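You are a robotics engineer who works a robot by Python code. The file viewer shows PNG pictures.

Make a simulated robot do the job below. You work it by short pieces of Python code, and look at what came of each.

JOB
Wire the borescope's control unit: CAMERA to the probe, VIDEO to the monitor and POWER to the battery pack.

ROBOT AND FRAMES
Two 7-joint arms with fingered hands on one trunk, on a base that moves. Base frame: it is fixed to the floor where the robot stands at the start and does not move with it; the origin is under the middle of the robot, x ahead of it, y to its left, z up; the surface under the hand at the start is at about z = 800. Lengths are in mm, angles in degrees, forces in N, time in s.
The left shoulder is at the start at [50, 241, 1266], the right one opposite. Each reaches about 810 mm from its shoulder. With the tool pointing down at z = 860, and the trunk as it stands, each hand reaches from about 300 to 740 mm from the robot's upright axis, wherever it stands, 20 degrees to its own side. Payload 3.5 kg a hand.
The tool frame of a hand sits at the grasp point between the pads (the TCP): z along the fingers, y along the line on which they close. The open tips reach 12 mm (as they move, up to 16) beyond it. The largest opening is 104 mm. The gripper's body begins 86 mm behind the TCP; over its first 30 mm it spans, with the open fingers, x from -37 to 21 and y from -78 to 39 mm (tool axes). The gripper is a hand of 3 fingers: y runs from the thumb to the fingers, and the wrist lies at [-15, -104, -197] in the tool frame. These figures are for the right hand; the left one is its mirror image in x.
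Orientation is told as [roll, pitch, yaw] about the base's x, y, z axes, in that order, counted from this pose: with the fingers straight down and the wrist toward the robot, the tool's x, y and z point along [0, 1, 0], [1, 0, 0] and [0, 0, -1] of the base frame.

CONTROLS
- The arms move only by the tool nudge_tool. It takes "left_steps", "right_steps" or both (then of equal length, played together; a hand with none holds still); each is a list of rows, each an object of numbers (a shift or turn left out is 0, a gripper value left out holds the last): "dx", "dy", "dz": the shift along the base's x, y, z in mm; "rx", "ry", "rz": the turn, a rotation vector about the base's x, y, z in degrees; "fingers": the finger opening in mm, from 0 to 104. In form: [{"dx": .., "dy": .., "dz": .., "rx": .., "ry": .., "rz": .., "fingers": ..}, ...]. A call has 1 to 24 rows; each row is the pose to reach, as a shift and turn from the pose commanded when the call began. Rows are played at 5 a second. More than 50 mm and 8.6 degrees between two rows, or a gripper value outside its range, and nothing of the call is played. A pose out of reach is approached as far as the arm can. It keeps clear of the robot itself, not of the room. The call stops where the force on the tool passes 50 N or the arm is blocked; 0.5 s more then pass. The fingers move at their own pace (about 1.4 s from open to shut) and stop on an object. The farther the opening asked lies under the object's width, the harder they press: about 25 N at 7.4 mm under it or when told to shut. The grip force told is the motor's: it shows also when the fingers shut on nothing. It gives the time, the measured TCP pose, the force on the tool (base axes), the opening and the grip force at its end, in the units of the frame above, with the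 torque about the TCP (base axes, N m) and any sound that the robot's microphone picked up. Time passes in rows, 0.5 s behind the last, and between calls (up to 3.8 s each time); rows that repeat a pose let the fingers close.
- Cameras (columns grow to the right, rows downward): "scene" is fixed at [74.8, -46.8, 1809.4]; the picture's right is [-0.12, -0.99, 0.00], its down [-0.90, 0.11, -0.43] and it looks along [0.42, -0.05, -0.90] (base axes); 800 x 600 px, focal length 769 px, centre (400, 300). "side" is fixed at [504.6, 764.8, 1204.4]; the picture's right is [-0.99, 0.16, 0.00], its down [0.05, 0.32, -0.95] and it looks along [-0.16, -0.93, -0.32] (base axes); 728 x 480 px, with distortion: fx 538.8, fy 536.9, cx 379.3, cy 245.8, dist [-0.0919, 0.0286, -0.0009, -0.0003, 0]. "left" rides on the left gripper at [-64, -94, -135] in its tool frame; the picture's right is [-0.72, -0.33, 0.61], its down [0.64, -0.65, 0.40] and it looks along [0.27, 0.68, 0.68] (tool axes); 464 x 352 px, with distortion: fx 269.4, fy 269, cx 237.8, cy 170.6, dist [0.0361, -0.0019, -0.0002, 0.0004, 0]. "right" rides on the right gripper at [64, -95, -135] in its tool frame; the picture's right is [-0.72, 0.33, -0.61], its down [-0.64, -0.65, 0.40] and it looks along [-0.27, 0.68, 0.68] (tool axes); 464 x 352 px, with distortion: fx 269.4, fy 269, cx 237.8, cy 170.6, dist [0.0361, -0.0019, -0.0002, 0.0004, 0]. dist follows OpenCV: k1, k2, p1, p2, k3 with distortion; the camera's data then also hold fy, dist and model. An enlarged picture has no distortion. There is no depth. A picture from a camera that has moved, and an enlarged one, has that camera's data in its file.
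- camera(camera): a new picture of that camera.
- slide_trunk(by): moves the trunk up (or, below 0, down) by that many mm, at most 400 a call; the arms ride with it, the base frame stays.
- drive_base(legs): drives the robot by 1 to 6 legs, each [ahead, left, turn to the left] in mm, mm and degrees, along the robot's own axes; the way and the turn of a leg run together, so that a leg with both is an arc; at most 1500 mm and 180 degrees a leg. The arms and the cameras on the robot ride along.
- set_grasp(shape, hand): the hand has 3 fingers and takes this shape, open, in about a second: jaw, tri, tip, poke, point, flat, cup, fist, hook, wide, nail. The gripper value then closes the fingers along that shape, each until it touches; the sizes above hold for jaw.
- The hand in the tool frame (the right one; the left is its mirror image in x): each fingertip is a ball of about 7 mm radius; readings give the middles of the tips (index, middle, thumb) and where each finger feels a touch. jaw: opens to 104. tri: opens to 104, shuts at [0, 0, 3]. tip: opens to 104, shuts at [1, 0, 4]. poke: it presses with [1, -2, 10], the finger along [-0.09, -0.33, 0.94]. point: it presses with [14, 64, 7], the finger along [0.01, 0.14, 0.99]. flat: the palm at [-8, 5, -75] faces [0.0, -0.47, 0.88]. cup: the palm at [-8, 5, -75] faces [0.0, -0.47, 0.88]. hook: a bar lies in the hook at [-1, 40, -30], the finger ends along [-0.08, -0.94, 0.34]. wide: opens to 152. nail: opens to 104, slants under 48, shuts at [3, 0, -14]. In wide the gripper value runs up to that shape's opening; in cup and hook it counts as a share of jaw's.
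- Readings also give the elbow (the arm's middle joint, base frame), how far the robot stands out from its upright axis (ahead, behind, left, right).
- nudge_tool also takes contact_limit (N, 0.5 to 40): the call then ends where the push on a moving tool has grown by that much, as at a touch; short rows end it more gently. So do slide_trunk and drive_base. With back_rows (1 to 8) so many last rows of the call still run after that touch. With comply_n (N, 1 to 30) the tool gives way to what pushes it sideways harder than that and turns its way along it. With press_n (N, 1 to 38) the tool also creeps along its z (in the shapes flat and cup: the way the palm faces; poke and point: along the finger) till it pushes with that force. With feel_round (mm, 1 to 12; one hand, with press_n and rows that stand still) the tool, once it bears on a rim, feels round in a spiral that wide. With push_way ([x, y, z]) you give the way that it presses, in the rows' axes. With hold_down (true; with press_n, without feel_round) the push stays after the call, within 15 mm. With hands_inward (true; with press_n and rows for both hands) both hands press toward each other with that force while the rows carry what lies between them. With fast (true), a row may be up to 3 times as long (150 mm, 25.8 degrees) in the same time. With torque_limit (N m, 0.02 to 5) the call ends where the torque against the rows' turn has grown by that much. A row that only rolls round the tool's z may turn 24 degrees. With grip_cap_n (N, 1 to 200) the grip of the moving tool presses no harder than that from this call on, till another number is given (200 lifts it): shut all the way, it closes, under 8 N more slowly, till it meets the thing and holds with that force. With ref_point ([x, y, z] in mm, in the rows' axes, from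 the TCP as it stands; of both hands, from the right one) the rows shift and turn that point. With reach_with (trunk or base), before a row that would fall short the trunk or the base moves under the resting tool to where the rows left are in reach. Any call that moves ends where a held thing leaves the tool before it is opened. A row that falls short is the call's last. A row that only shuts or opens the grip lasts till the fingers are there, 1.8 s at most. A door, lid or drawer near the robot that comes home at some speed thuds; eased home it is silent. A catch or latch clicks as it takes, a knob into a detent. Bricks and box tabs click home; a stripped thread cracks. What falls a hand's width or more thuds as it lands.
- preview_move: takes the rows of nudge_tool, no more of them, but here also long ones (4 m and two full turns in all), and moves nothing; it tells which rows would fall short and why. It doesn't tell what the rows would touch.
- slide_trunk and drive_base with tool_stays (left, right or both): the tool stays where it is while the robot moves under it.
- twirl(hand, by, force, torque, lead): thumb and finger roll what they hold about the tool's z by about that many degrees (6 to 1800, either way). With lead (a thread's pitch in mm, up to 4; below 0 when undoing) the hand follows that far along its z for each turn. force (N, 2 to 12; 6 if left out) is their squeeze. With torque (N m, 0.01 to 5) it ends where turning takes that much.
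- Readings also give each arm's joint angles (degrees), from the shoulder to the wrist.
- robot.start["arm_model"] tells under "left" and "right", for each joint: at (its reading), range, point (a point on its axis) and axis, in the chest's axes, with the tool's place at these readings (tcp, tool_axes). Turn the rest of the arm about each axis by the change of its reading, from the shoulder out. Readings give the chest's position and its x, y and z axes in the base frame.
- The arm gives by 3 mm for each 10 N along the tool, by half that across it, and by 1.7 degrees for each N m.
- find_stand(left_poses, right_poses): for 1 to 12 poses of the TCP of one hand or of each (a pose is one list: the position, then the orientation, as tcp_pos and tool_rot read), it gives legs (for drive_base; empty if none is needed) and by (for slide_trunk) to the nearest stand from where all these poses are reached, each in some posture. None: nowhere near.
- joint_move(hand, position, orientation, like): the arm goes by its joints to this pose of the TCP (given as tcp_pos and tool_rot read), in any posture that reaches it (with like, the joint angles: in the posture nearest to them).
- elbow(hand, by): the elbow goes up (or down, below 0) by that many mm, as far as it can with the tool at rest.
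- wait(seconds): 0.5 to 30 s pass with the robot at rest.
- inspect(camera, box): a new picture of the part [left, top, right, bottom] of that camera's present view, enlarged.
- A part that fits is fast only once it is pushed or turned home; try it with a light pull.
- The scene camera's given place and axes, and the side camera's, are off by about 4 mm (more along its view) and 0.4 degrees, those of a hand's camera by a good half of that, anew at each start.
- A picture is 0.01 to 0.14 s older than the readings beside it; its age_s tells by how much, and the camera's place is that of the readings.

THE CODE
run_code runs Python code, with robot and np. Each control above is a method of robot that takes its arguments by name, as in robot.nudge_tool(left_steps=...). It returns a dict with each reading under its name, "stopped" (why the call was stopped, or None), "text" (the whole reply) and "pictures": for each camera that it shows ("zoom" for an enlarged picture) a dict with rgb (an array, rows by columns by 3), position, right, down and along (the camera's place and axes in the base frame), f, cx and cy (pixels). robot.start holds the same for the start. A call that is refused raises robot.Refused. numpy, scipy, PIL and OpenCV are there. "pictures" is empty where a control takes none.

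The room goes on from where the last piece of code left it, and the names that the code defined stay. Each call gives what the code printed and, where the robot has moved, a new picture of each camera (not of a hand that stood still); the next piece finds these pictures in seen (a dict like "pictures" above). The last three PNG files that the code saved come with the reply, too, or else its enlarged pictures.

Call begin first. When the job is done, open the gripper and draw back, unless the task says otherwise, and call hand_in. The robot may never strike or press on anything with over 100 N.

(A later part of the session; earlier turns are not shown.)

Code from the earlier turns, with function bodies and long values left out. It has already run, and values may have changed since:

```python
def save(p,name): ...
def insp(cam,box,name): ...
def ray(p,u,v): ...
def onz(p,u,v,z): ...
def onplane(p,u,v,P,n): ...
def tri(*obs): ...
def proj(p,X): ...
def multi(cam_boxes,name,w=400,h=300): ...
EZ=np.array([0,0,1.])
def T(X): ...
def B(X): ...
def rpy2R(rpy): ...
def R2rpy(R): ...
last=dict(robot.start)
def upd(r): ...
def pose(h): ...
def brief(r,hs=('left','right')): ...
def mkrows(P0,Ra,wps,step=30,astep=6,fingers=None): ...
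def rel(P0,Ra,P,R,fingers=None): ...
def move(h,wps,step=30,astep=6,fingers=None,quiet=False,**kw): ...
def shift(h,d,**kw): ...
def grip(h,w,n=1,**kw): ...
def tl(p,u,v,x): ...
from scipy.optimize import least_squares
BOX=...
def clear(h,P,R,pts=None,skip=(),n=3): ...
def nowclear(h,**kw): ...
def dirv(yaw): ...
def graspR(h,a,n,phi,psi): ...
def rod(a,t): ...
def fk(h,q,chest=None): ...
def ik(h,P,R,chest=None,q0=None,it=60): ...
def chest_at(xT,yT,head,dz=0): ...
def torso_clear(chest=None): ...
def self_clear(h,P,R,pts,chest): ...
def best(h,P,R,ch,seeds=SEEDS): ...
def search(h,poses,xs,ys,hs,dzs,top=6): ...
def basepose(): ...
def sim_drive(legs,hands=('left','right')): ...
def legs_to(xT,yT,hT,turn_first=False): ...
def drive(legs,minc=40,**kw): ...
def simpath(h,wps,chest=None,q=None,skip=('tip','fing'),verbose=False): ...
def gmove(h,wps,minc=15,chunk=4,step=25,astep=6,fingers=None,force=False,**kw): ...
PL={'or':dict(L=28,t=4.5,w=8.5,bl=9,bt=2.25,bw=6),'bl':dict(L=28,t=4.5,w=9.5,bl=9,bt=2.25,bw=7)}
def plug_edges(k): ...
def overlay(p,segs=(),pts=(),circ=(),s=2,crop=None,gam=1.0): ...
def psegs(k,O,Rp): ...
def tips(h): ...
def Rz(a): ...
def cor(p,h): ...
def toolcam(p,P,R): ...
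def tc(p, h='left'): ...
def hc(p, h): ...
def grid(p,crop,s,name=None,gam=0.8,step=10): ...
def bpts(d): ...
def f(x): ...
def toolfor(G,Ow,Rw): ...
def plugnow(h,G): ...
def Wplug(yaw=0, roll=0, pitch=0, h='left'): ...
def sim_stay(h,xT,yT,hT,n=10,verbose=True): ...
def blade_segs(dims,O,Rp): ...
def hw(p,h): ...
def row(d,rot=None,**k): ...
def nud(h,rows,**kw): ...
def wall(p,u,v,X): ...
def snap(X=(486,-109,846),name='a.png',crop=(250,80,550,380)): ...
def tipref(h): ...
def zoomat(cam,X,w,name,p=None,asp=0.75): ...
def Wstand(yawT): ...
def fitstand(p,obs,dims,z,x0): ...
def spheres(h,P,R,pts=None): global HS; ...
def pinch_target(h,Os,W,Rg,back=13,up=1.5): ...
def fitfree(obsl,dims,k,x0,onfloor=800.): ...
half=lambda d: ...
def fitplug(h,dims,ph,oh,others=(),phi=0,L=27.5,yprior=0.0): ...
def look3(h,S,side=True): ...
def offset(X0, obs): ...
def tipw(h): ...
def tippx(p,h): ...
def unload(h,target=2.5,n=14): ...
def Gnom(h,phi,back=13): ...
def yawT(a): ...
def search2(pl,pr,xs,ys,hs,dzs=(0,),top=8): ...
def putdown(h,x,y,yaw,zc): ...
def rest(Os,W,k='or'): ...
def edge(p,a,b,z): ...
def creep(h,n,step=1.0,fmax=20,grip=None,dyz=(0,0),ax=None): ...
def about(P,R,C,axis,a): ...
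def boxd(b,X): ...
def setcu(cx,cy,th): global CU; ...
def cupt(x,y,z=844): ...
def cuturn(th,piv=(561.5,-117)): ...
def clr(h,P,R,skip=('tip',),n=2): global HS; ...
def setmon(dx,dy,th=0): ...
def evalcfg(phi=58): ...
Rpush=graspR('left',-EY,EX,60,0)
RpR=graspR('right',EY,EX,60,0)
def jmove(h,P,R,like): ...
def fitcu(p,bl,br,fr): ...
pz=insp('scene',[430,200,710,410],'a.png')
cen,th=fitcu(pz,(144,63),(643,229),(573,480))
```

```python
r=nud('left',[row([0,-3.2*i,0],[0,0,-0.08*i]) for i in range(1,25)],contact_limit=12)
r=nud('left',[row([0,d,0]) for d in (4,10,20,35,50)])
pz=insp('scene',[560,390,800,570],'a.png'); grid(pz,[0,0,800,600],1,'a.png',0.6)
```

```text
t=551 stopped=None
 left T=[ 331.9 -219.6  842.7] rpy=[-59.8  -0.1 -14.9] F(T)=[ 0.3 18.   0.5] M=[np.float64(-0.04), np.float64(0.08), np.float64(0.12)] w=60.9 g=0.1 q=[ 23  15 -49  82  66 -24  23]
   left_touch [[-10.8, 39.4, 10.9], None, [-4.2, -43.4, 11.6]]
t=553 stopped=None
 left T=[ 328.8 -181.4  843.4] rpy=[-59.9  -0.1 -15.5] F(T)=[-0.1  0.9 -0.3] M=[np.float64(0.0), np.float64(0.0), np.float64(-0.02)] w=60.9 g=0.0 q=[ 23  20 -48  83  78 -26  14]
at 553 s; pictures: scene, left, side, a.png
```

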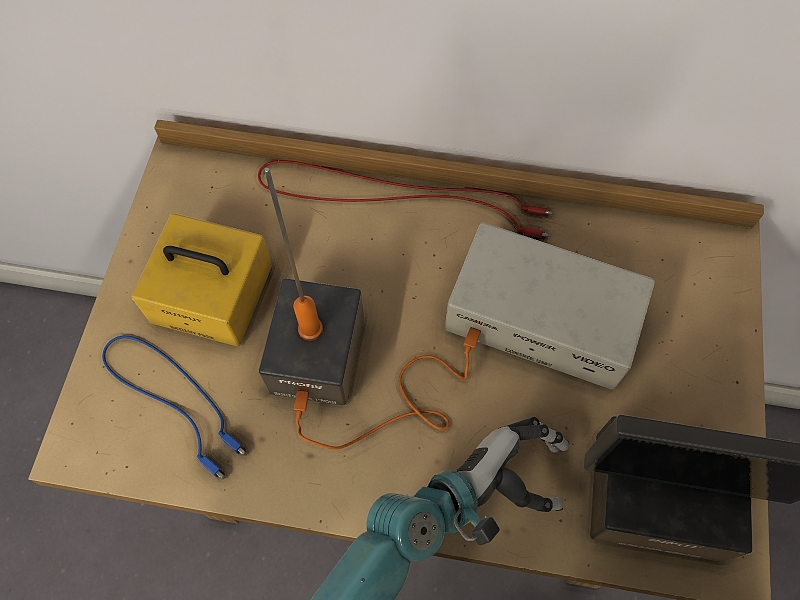

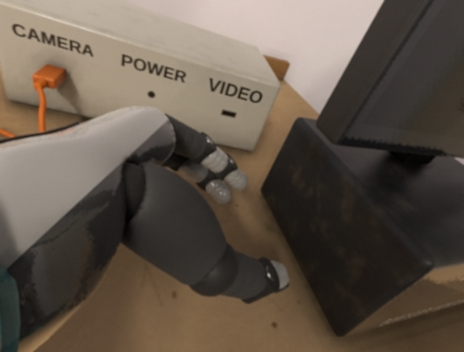

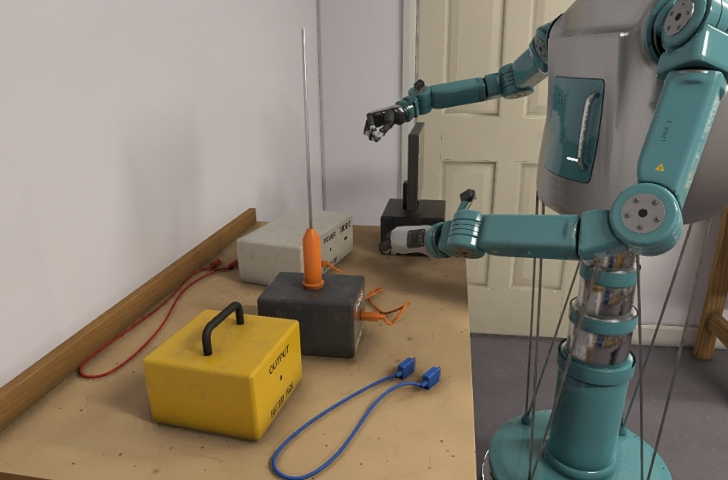

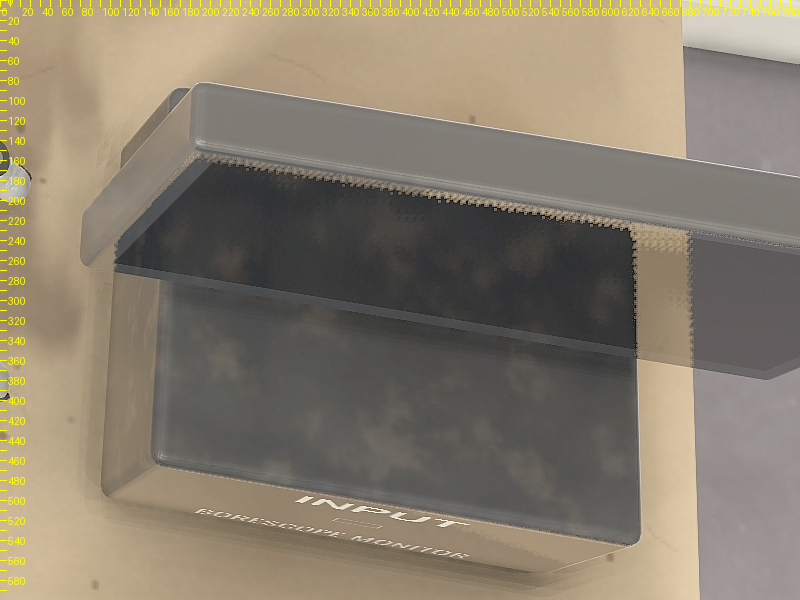

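```python
a=T(onz(pz,151,463,888.5)); b=T(onz(pz,640,547,888.5)); d=a-b; thm=np.degrees(np.arctan2(d[1],d[0]))-90; m=(a+b)/2+Rz(thm)@np.array([70,0,0]); print(a,b,thm,m)
setmon(m[0]-331,m[1]+221,thm); MON=(m[0],m[1],thm); print(evalcfg(58),evalcfg(64))
P,R=pose('left')
r=gmove('left',[(B([325,-130,880]),R),(B([300,-60,980]),R)],minc=20,chunk=6)
robot.set_grasp(shape='tip',hand='left'); upd(grip('left',24))
pa=zoomat('scene',B([305,236,810]),50,'a.png'); grid(pa,[0,0,800,600],1,'a.png',0.8)
pc=zoomat('side',B([305,236,810]),55,'c.png'); grid(pc,[0,0,728,480],1,'c.png',0.8)
```

```text
[ 262.3 -235.4  888.5] [ 261.8 -402.5  888.5] -0.1751467681272345 [ 332.1 -319.2  888.5]
[('hand/screen', 30), ('fing/orcam', 33)] [('hand/screen', 18), ('fing/orcam', 39)]
sim (('hand/table', 67), ('tip/table', 39), np.float64(0.0), array([ 25,  45, -37, 109,  85, -37,  30]))
t=555 stopped=None
 left T=[298.8 -57.7 979.6] rpy=[-59.9   0.1 -15.5] F(T)=[-0.4 -0.5  0.4] M=[np.float64(0.02), np.float64(-0.03), np.float64(-0.02)] w=60.9 g=0.0 q=[ 25  46 -37 109  85 -36  29]
 clear [('tip/screen', 128), ('fing/screen', 134), ('fing/probe', 139)] elbow [ -71.6  216.  1058.5]
at 558 s; pictures: scene, left, side, a.png, c.png
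```

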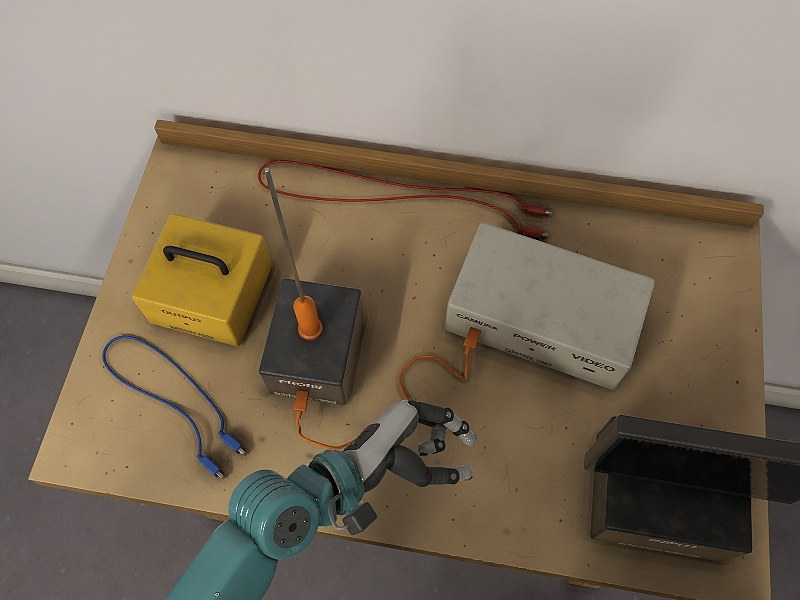

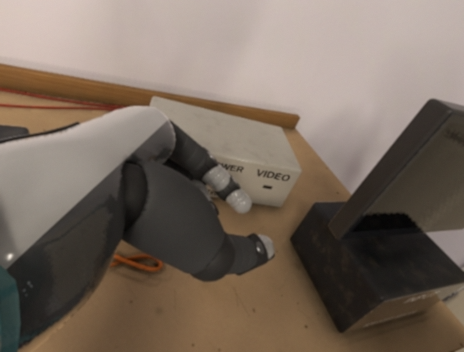

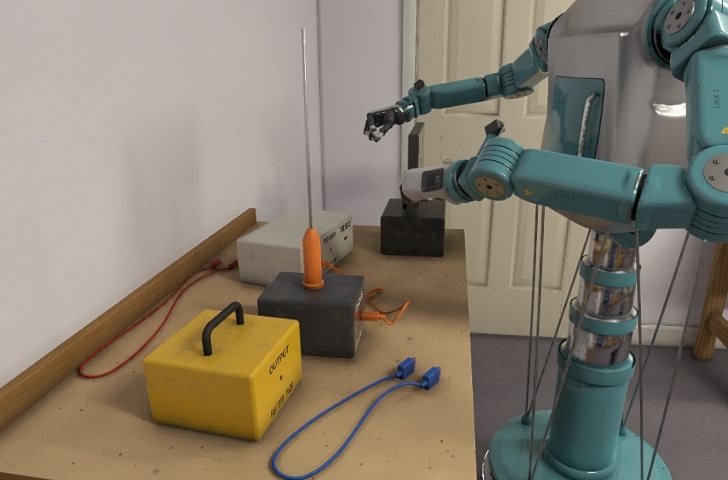

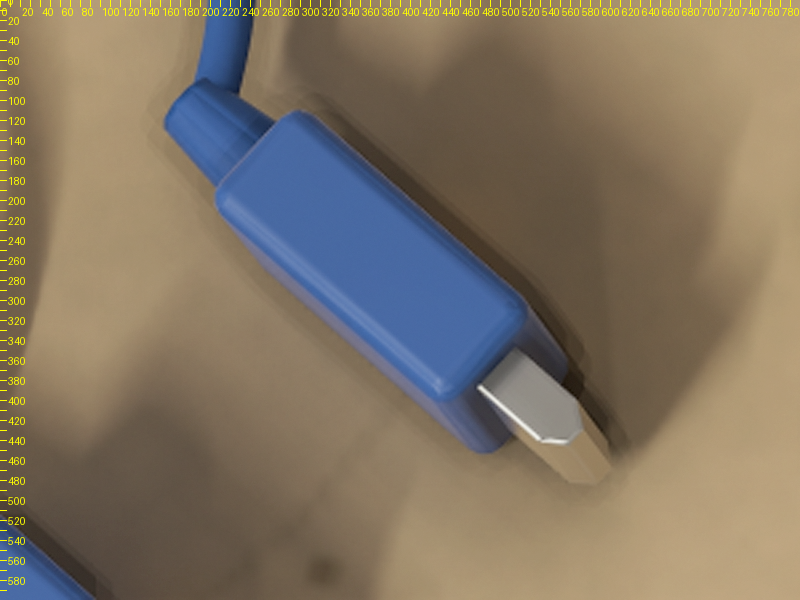

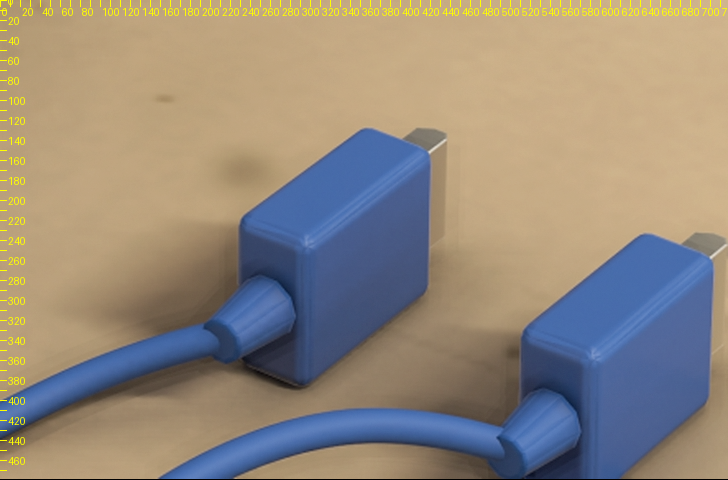

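```python
obs={'b+':(520,350),'b-':(478,387),'c+':(578,403),'t+':(581,427),'t-':(568,441),'c-':(541,441),'C-':(575,481),'T-':(598,482),'T+':(611,467)}
body={(0,5,10):None}
def f(x):
    M=bpts([x[3],x[4],x[5],x[6],x[7],x[4]-0.55]); O=B([x[0],x[1],810.3]); Rp=Wstand(x[2]); return np.concatenate([proj(pa,O+Rp@np.array(M[k]))-uv for k,uv in obs.items()])
s=least_squares(f,[300,226,-120,2.25,7,7,9,0.9]); print(s.x.round(2),np.abs(s.fun).max())
DBL=np.array([s.x[3],s.x[4],s.x[5],s.x[6],s.x[7],s.x[4]-0.55])
PL['bl']={'L':28,'t':5.5,'w':10.3,'bl':9,'bt':2.25,'bw':7}
OA=B([s.x[0],s.x[1],810.3]); yA=s.x[2]
overlay(pa,psegs('bl',OA,Wstand(yA)),s=1).save('a.png'); overlay(pc,psegs('bl',OA,Wstand(yA)),s=1).save('c.png')
W=Wstand(yA); RgA=graspR('left',W[:,0],W[:,1],60,0); PA=pinch_target('left',OA,W,RgA,14,1.5); print(T(PA),clr('left',PA,RgA,n=5))
keep={k:BOX.pop(k) for k in('blueA','blueB')}
res=search('left',[(PA,RgA),(PA+60*EZ,RgA)],[-150,-100,-50],[-50,50,150,250],[-60,-40,-20,0],[0])
BOX.update(keep)
```

```text
[ 299.4  225.1 -120.2    2.1    7.2    6.9    8.4    0.8] 3.4804141181925843
[308.6 239.8 813.1] [('fing/blueA', -1), ('fing/blueB', 9), ('hand/table', 25), ('flange/table', 33), ('wrist/table', 42)]
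52 (-150, -50, -40, 0) (229, 'table') [(array([-21,  43,  32,  37, 125, -91, -58]), ('fore/table', 52), 191), (array([  20,   83, -113,   60,   52,   86,   85]), ('fore/bat', 111), 273)]
52 (-150, -50, -20, 0) (231, 'table') [(array([ 12,  43,   6,  35, 112, -89, -51]), ('fore/table', 52), 193), (array([ -2,  49,  10,  58, 121, -83, -37]), ('fore/bat', 111), 206)]
52 (-150, 50, -60, 0) (239, 'table') [(array([-45,  24,  46,  58, 135, -79, -56]), ('fore/table', 52), 157), (array([-42,  14,  67,  75, 116, -88, -38]), ('fore/bat', 111), 124)]
52 (-150, 50, -40, 0) (229, 'table') [(array([-28,  34,  30,  67, 124, -72, -44]), ('fore/table', 52), 163), (array([ 22,  88, -99,  83,  46,  64,  82]), ('fore/bat', 111), 276)]
52 (-150, 50, -20, 0) (231, 'table') [(array([  3,  35,   6,  62, 109, -74, -36]), ('fore/table', 52), 155), (array([ -3,  37,  13,  78, 107, -75, -23]), ('fore/bat', 111), 162)]
52 (-150, 50, 0, 0) (243, 'table') [(array([ 42,  29, -50,  34, 130, -70, -46]), ('fore/table', 52), 146), (array([ 30,  28, -18,  58, 102, -77, -25]), ('fore/bat', 111), 140)]
at 558 s; pictures: a.png, c.png
```

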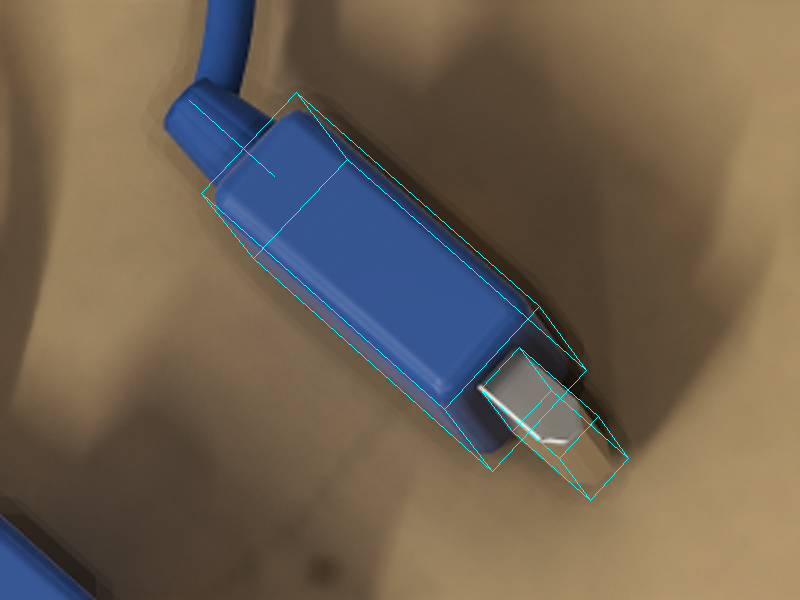

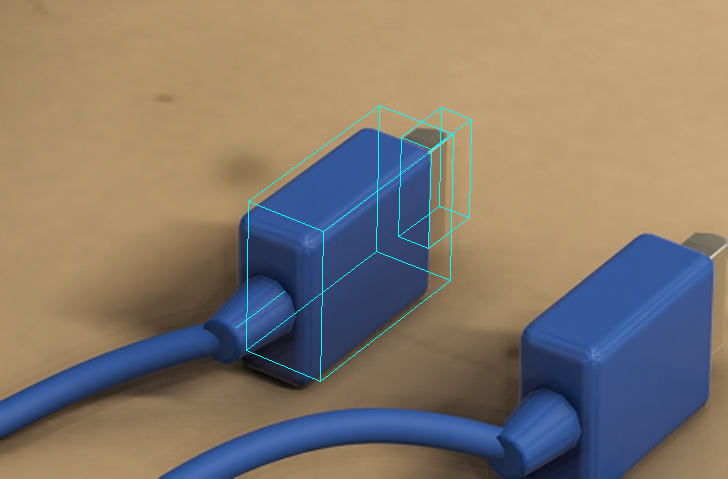

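```python
PL['bl']={'L':27.5,'t':5.0,'w':10.0,'bl':8.8,'bt':2.2,'bw':7.1}
DBL=np.array([2.15,7.1,6.85,8.7,0.85,6.55])
r=gmove('right',[(B([280,-620,1060]),RpR)],minc=30,chunk=8)
L=legs_to(-120,130,-15,turn_first=False); print(sim_drive(L)); L2=legs_to(-120,130,-15,turn_first=True); print(sim_drive(L2))
ch=chest_at(-120,130,-15-16.6,0); keep={k:BOX.pop(k) for k in('blueA','blueB')}; print(best('left',PA,RgA,ch)); BOX.update(keep)
P,R=pose('left')
print(simpath('left',[(B([200,-40,1010]),R)]))
```

```text
sim (('hand/screen', 190), ('tip/screen', 127), np.float64(0.0), array([-58,  44,  63, 109, 132, -59,  -5]))
t=560 stopped=None
 right T=[ 280.7 -619.2 1060.6] rpy=[ 59.9  -0.1 -16.9] F(T)=[ 0.6  0.7 -0.2] M=[np.float64(0.01), np.float64(0.03), np.float64(0.03)] w=0.0 g=24.9 q=[-50  41  63 109 125 -65   1]
 clear [('tip/screen', 157), ('fing/screen', 162), ('hand/screen', 231)] elbow [ -93.8 -720.6 1128.8]
{'left': ('fing/rod', 48), 'right': ('fing/screen', 1), 'torso': ('mon', 187)}
{'left': ('fing/screen', -17), 'right': ('tip/screen', 177), 'torso': ('mon', 186)}
(52, array([  4,  27,  -2,  75,  99, -66, -26]), ('fore/table', 52), 120)
(('hand/probe', 169), ('tip/screen', 137), np.float64(0.1), array([  6,  66, -28, 130,  91, -25,  31]))
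at 560 s; pictures: scene, right, side
```

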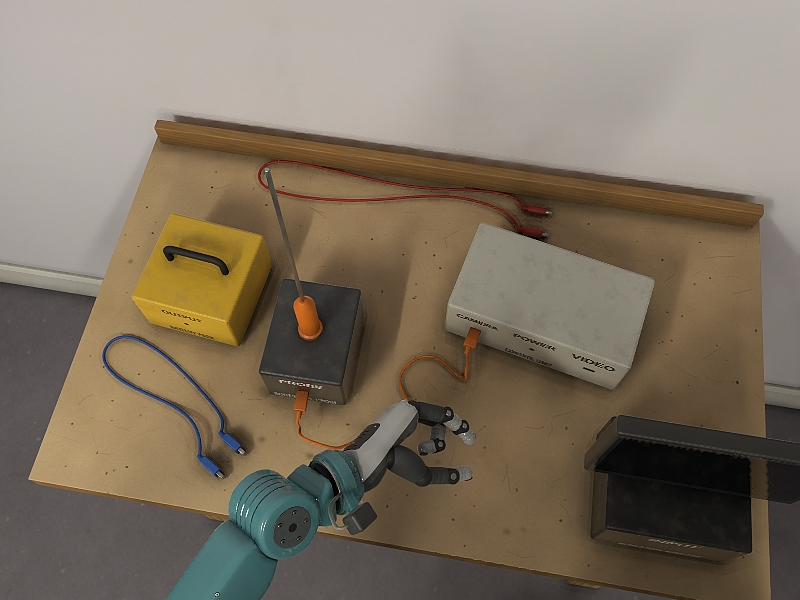

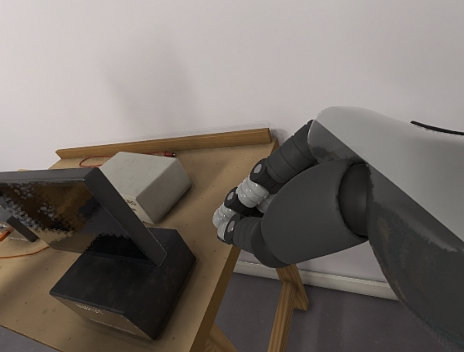

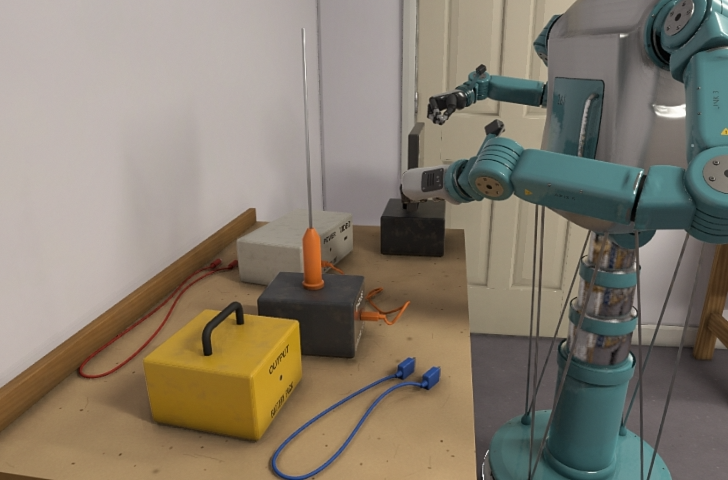

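```python
r=gmove('left',[(B([225,-40,1000]),R)],minc=30,chunk=8)
r=gmove('right',[(B([200,-640,1090]),RpR)],minc=30,chunk=8)
r=drive(legs_to(-120,130,-15),minc=50)
keep={k:BOX.pop(k) for k in('blueA','blueB')}
print(simpath('left',[(PA+B([0,15,120]),RgA),(PA+40*EZ,RgA),(PA,RgA)],verbose=True)); BOX.update(keep)
```

```text
sim (('hand/probe', 167), ('tip/screen', 137), np.float64(0.0), array([ 12,  61, -30, 124,  90, -30,  30]))
t=562 stopped=None
 left T=[226.8 -42.4 999.3] rpy=[-59.9   0.  -15.5] F(T)=[-0.1  0.7 -0.2] M=[np.float64(0.01), np.float64(-0.01), np.float64(-0.02)] w=23.3 g=0.1 q=[ 12  60 -31 124  89 -30  31]
 clear [('tip/screen', 167), ('fing/screen', 172), ('fing/probe', 184)] elbow [-135.5  251.5 1101. ]
sim (('hand/screen', 242), ('tip/screen', 167), np.float64(0.0), array([-57,  30,  76, 113, 130, -76,  -2]))
t=563 stopped=None
 right T=[ 201.4 -641.1 1089.1] rpy=[ 59.8   0.  -16.3] F(T)=[ 0.  -1.1  0.1] M=[np.float64(0.01), np.float64(0.0), np.float64(-0.01)] w=0.0 g=25.3 q=[-50  28  77 113 126 -82   2]
 clear [('fing/screen', 207), ('tip/screen', 208), ('hand/screen', 280)] elbow [-142.5 -684.1 1111.6]
legs [[ 79.9 374.3   0. ]
 [  0.    0.  -29.9]] {'left': ('fing/phandle', 112), 'right': ('fing/screen', 84), 'torso': ('mon', 189)}
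base [-124.9  132.2    0. ] -14.599999999999998 None
[271.2 171.7 989. ] [ 10  61 -29 121  98 -30  21] 0 ('hand/rod', 138) ('fing/phandle', 114) [  89.   593.2 1106.2]
[278.7 188.4 977.8] [  7  61 -26 117 105 -32  12] 0 ('hand/probe', 135) ('fing/probe', 106) [  83.1  595.3 1105.6]
[286.2 205.  966.7] [  5  60 -24 113 111 -35   4] 0 ('hand/probe', 129) ('fing/probe', 94) [  77.6  595.5 1102.6]
[293.6 221.6 955.5] [  4  59 -21 109 115 -38  -2] 0 ('hand/probe', 125) ('fing/probe', 85) [  73.2  594.3 1098.6]
[301.1 238.2 944.3] [  3  58 -19 105 119 -42  -7] 0 ('hand/bat', 121) ('fing/probe', 80) [  70.4  592.2 1094.1]
[308.6 254.8 933.1] [  3  57 -18 100 121 -46 -12] 0 ('hand/bat', 108) ('fing/probe', 78) [  69.3  589.3 1089.6]
[308.6 251.1 913.1] [  3  54 -19  97 120 -46 -14] 0 ('hand/bat', 95) ('fing/probe', 66) [  68.8  580.  1077.4]
[308.6 247.3 893.1] [  4  51 -20  93 119 -47 -17] 0 ('hand/bat', 84) ('fing/probe', 54) [  68.6  569.9 1065.7]
[308.6 243.6 873.1] [  5  48 -21  89 119 -48 -20] 0 ('hand/bat', 76) ('fing/probe', 46) [  68.7  559.1 1054.6]
[308.6 239.8 853.1] [  6  45 -22  85 119 -49 -23] 0 ('hand/table', 65) ('fing/probe', 43) [  69.3  547.6 1044.1]
[308.6 239.8 833.1] [  7  43 -23  81 119 -50 -27] 0 ('hand/table', 45) ('tip/table', 26) [  69.9  536.5 1035.1]
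[308.6 239.8 813.1] [  8  40 -23  75 119 -52 -30] 0 ('hand/table', 25) ('tip/table', 6) [  71.6  524.5 1026.7]
(('hand/table', 25), ('tip/table', 6), np.float64(0.0), array([  8,  40, -23,  75, 119, -52, -30]))
at 567 s; pictures: scene, right, left, side
```

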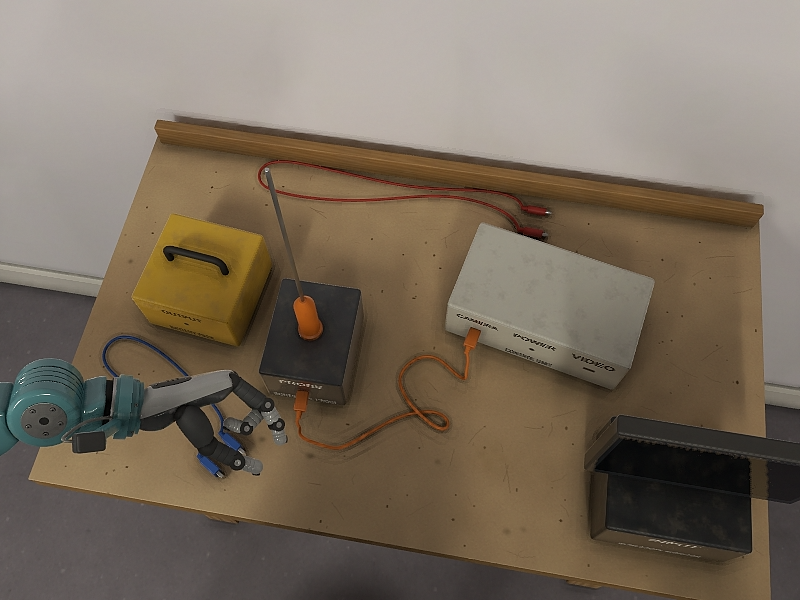

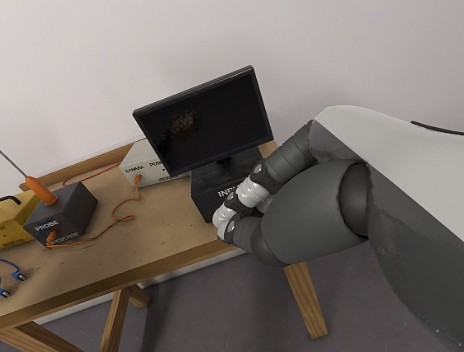

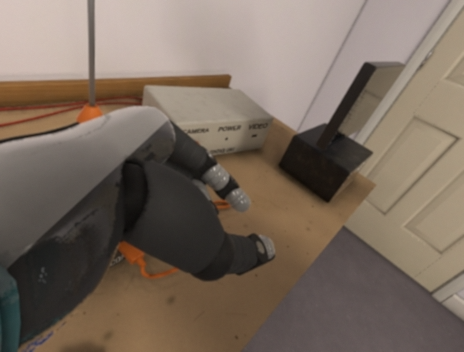

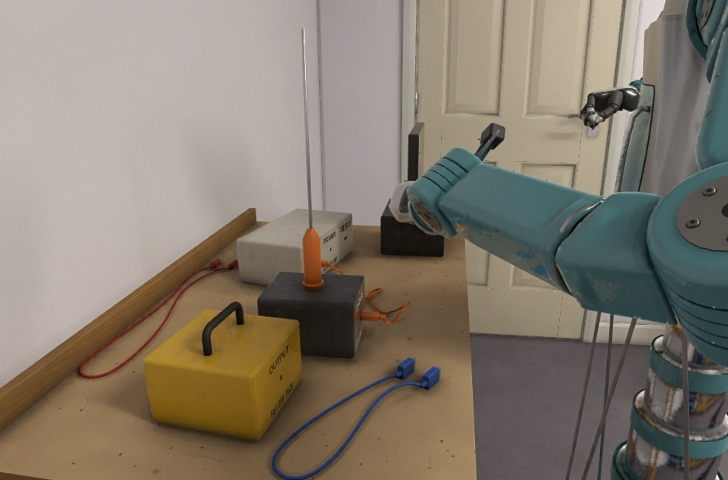

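```python
blueBOX={k:BOX.pop(k) for k in('blueA','blueB')}
r=gmove('left',[(PA+B([0,15,120]),RgA),(PA+28*EZ,RgA)],minc=20,chunk=6,fingers=17)
print(last['left_fingertips'],last['left_width'])
def look_pick(h,O,W,k,w=70):
    P,R=pose(h)
    pa=zoomat('scene',O-10*W[:,0]+10*EZ,w,'a.png'); overlay(pa,psegs(k,O,W),circ=tips(h),s=1,gam=0.8).save('a.png')
    pb=insp(h,[190,150,330,290] if h=='left' else [134,150,274,290],'b.png'); overlay(hw(pb,h),psegs(k,O,W),circ=tips(h),gam=0.8).save('b.png')
    pc=zoomat('side',O-10*W[:,0]+10*EZ,w,'c.png'); overlay(pc,psegs(k,O,W),circ=tips(h),s=1,gam=0.8).save('c.png')
    return pa,pb,pc
pa,pb,pc=look_pick('left',OA,Wstand(yA),'bl')
```

```text
sim (('hand/table', 53), ('tip/table', 34), np.float64(0.0), array([  7,  44, -23,  83, 119, -49, -25]))
t=570 stopped=None
 left T=[308.6 237.2 838.6] rpy=[-59.9  -0.2 -46.8] F(T)=[-0.2 -0.7  0. ] M=[np.float64(-0.02), np.float64(0.0), np.float64(0.0)] w=15.4 g=0.1 q=[  6  42 -21  82 117 -51 -25]
 clear [('tip/table', 32), ('fing/table', 36), ('fing/probe', 42)] elbow [  67.8  535.7 1035.5]
[[-1.0, 15.3, 4.5], [9.5, -3.7, -47.3], [0.3, -15.8, 3.1]] 15.4
at 571 s; pictures: scene, left, side, a.png, b.png, c.png
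```

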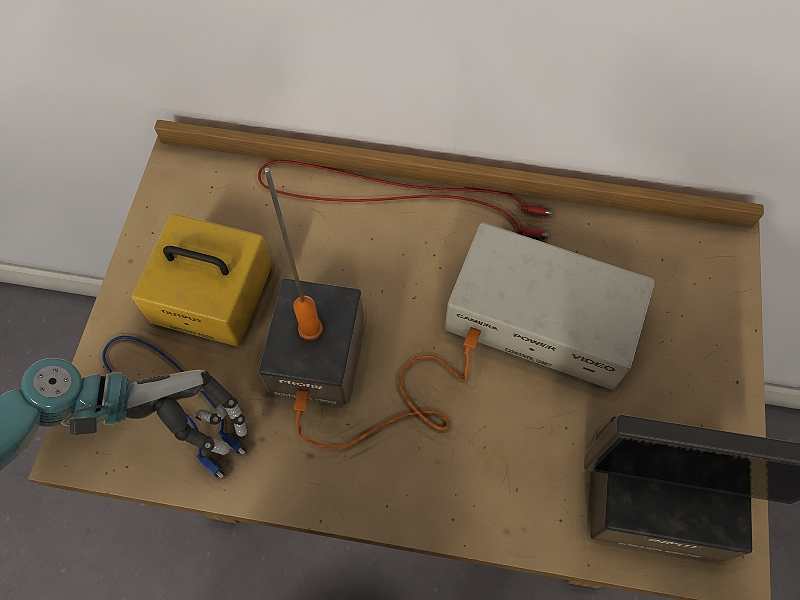

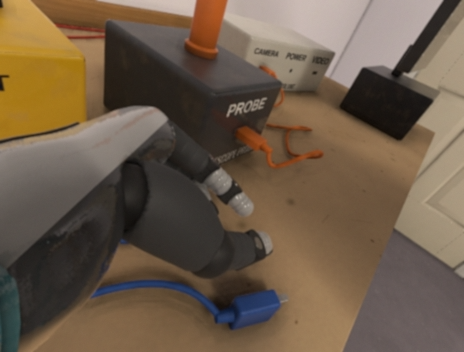

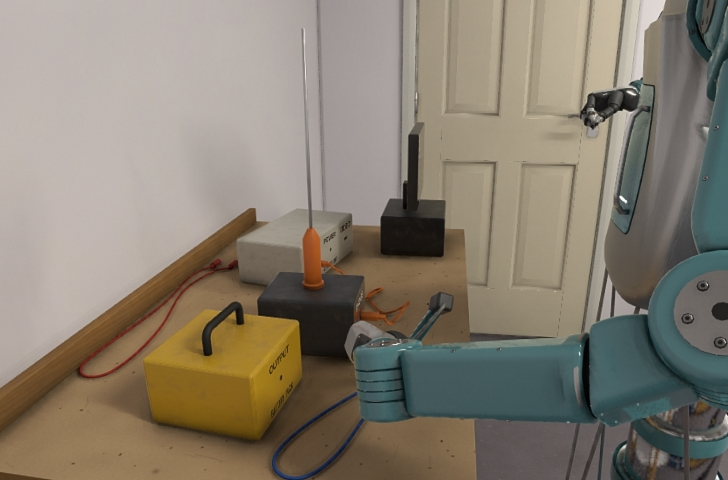

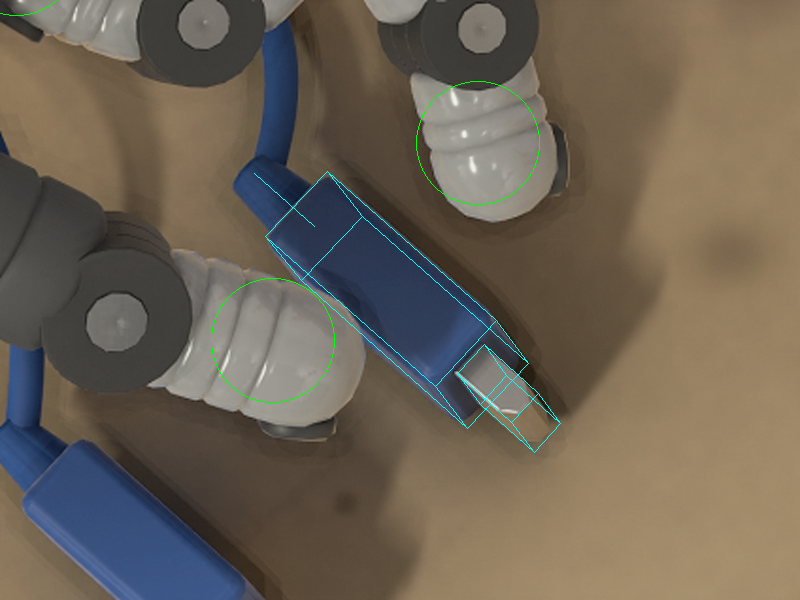

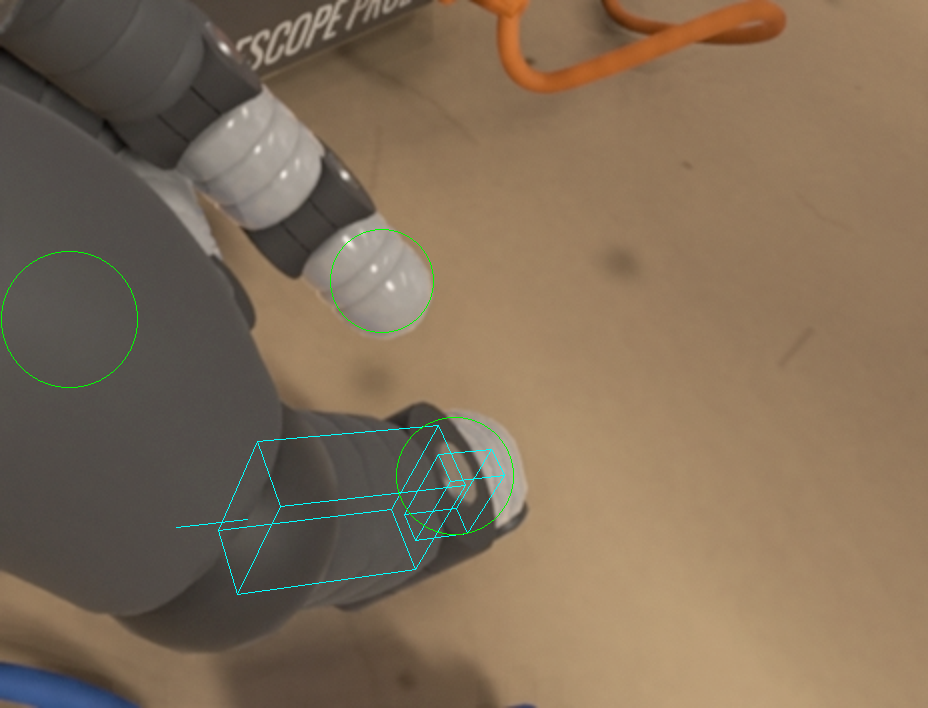

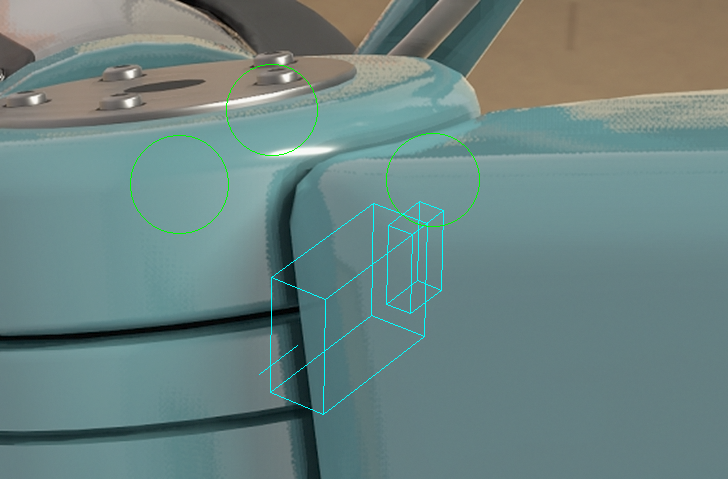

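```python
W=Wstand(yA); P,R=pose('left'); d=T(-3.5*W[:,0]); dz=(PA[2]+1.5)-841.1
r=nud('left',[row(d+[0,0,-2])]+[row(d+[0,0,z]) for z in np.linspace(-4,dz,12)],contact_limit=1.8)
pa,pb,pc=look_pick('left',OA,Wstand(yA),'bl',80)
import os; os.remove('c.png')
```

```text
t=574 stopped=None
 left T=[309.6 242.9 813.4] rpy=[-59.9  -0.2 -46.8] F(T)=[ 0.4 -0.7 -0.2] M=[np.float64(-0.05), np.float64(-0.02), np.float64(-0.02)] w=15.4 g=0.0 q=[  8  40 -22  75 119 -52 -31]
at 574 s; pictures: scene, left, side, a.png, b.png
```

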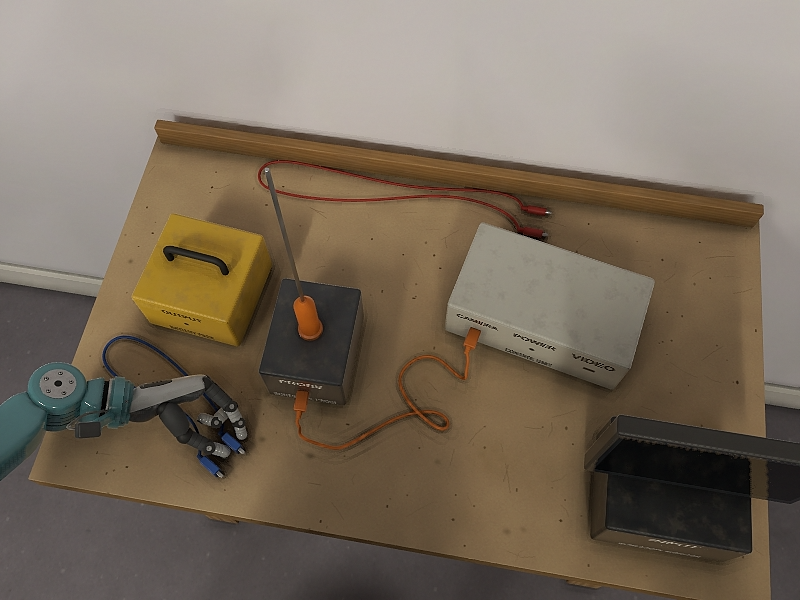

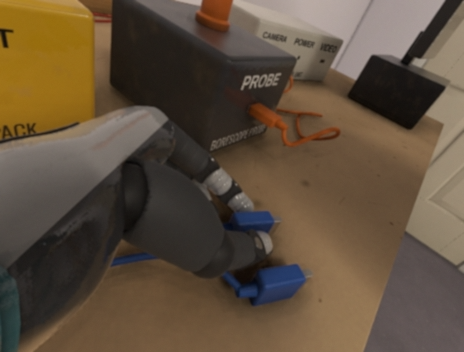

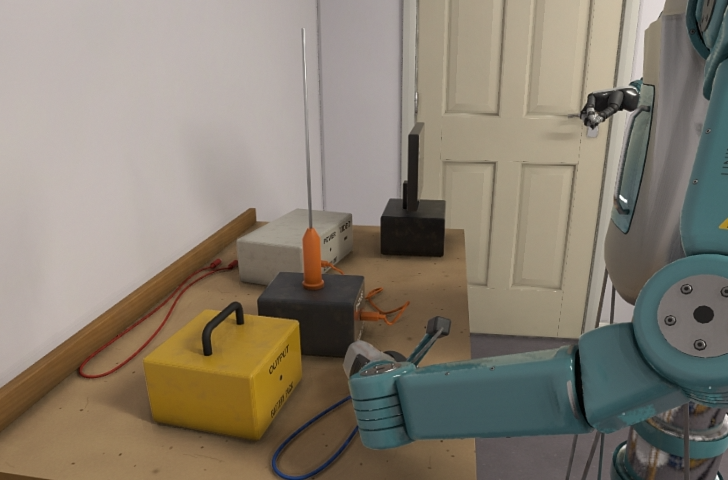

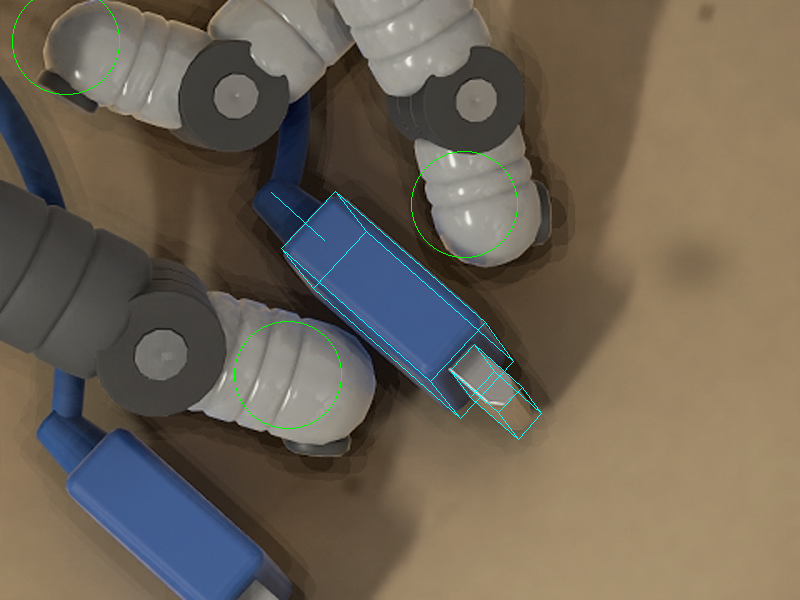

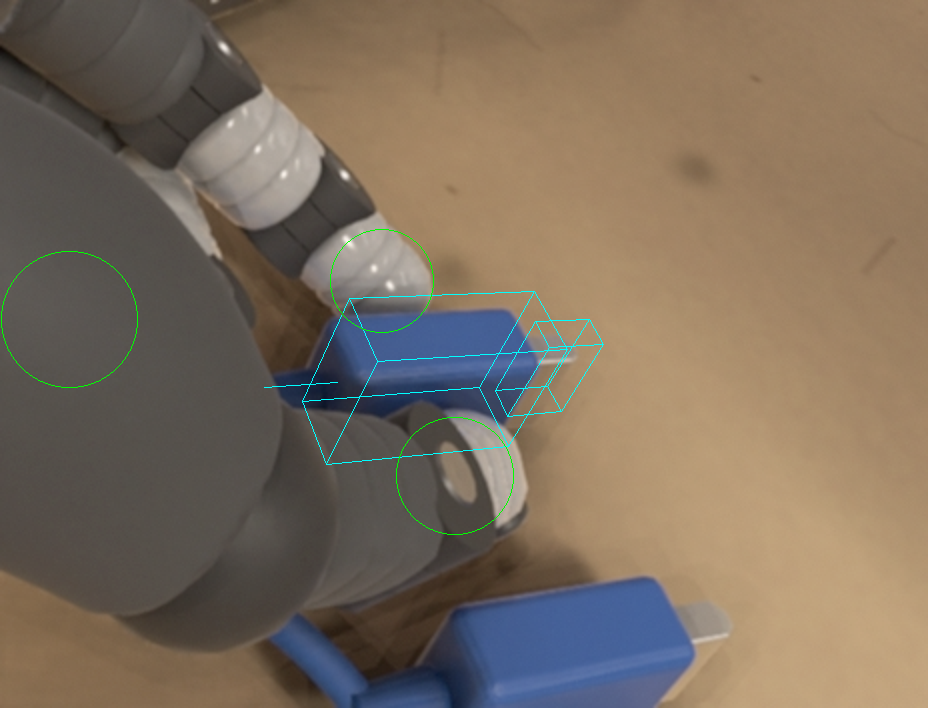

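```python
r=nud('left',[row([0,0,-1]),row([0,0,-2]),row([0,0,-2])],contact_limit=1.8)
r=nud('left',[row([0,0,0],fingers=0)]*4,grip_cap_n=6)
r=nud('left',[row([0,0,0],fingers=0)]*3,grip_cap_n=14)
r=nud('left',[row([0,0,z]) for z in (2,5,10,15,22,30)])
P,R=pose('left'); print(last['left_fingertips'])
pa=zoomat('scene',P+5*W[:,0],55,'a.png'); grid(pa,[0,0,800,600],1,'a.png',0.7)
pb=insp('left',[220,180,300,250],'b.png'); grid(pb,[0,0,464,352],2,'b.png',0.7)
```

```text
t=574 stopped=None
 left T=[309.3 243.4 811.3] rpy=[-59.9  -0.2 -46.7] F(T)=[-0.5  0.4  0.2] M=[np.float64(0.0), np.float64(-0.03), np.float64(0.0)] w=15.4 g=0.1 q=[  8  40 -22  74 119 -53 -31]
t=576 stopped=None
 left T=[309.3 243.4 811.4] rpy=[-59.9  -0.2 -46.8] F(T)=[-0.3  0.2  0.1] M=[np.float64(0.0), np.float64(0.02), np.float64(0.02)] w=6.7 g=6.1 q=[  8  40 -22  74 119 -53 -31]
   left_mean force [-0.   0.1  0.1]
   left_touch [[-1.3, 4.3, 4.1], None, [0.3, -6.8, 2.9]]
t=576 stopped=None
 left T=[309.3 243.4 811.4] rpy=[-59.9  -0.2 -46.8] F(T)=[-0.8  0.5  0.1] M=[np.float64(0.01), np.float64(-0.03), np.float64(0.0)] w=5.7 g=14.1 q=[  8  40 -22  74 119 -53 -31]
   left_mean force [ 0.1  0.3 -0.4]
   left_touch [[-1.0, 4.2, 3.6], None, [-0.1, -7.1, 2.7]]
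t=578 stopped=None
 left T=[310.3 243.3 841.5] rpy=[-59.9  -0.2 -46.9] F(T)=[-0.5  0.5  0.8] M=[np.float64(-0.01), np.float64(-0.01), np.float64(0.0)] w=5.9 g=13.3 q=[  6  44 -21  82 118 -50 -25]
   left_touch [[-1.2, 3.2, 4.0], None, [-0.3, -6.9, 2.9]]
[[-1.2, 8.0, 4.3], [9.4, -2.0, -58.1], [-0.2, -11.8, 2.1]]
at 578 s; pictures: scene, left, side, a.png, b.png
```

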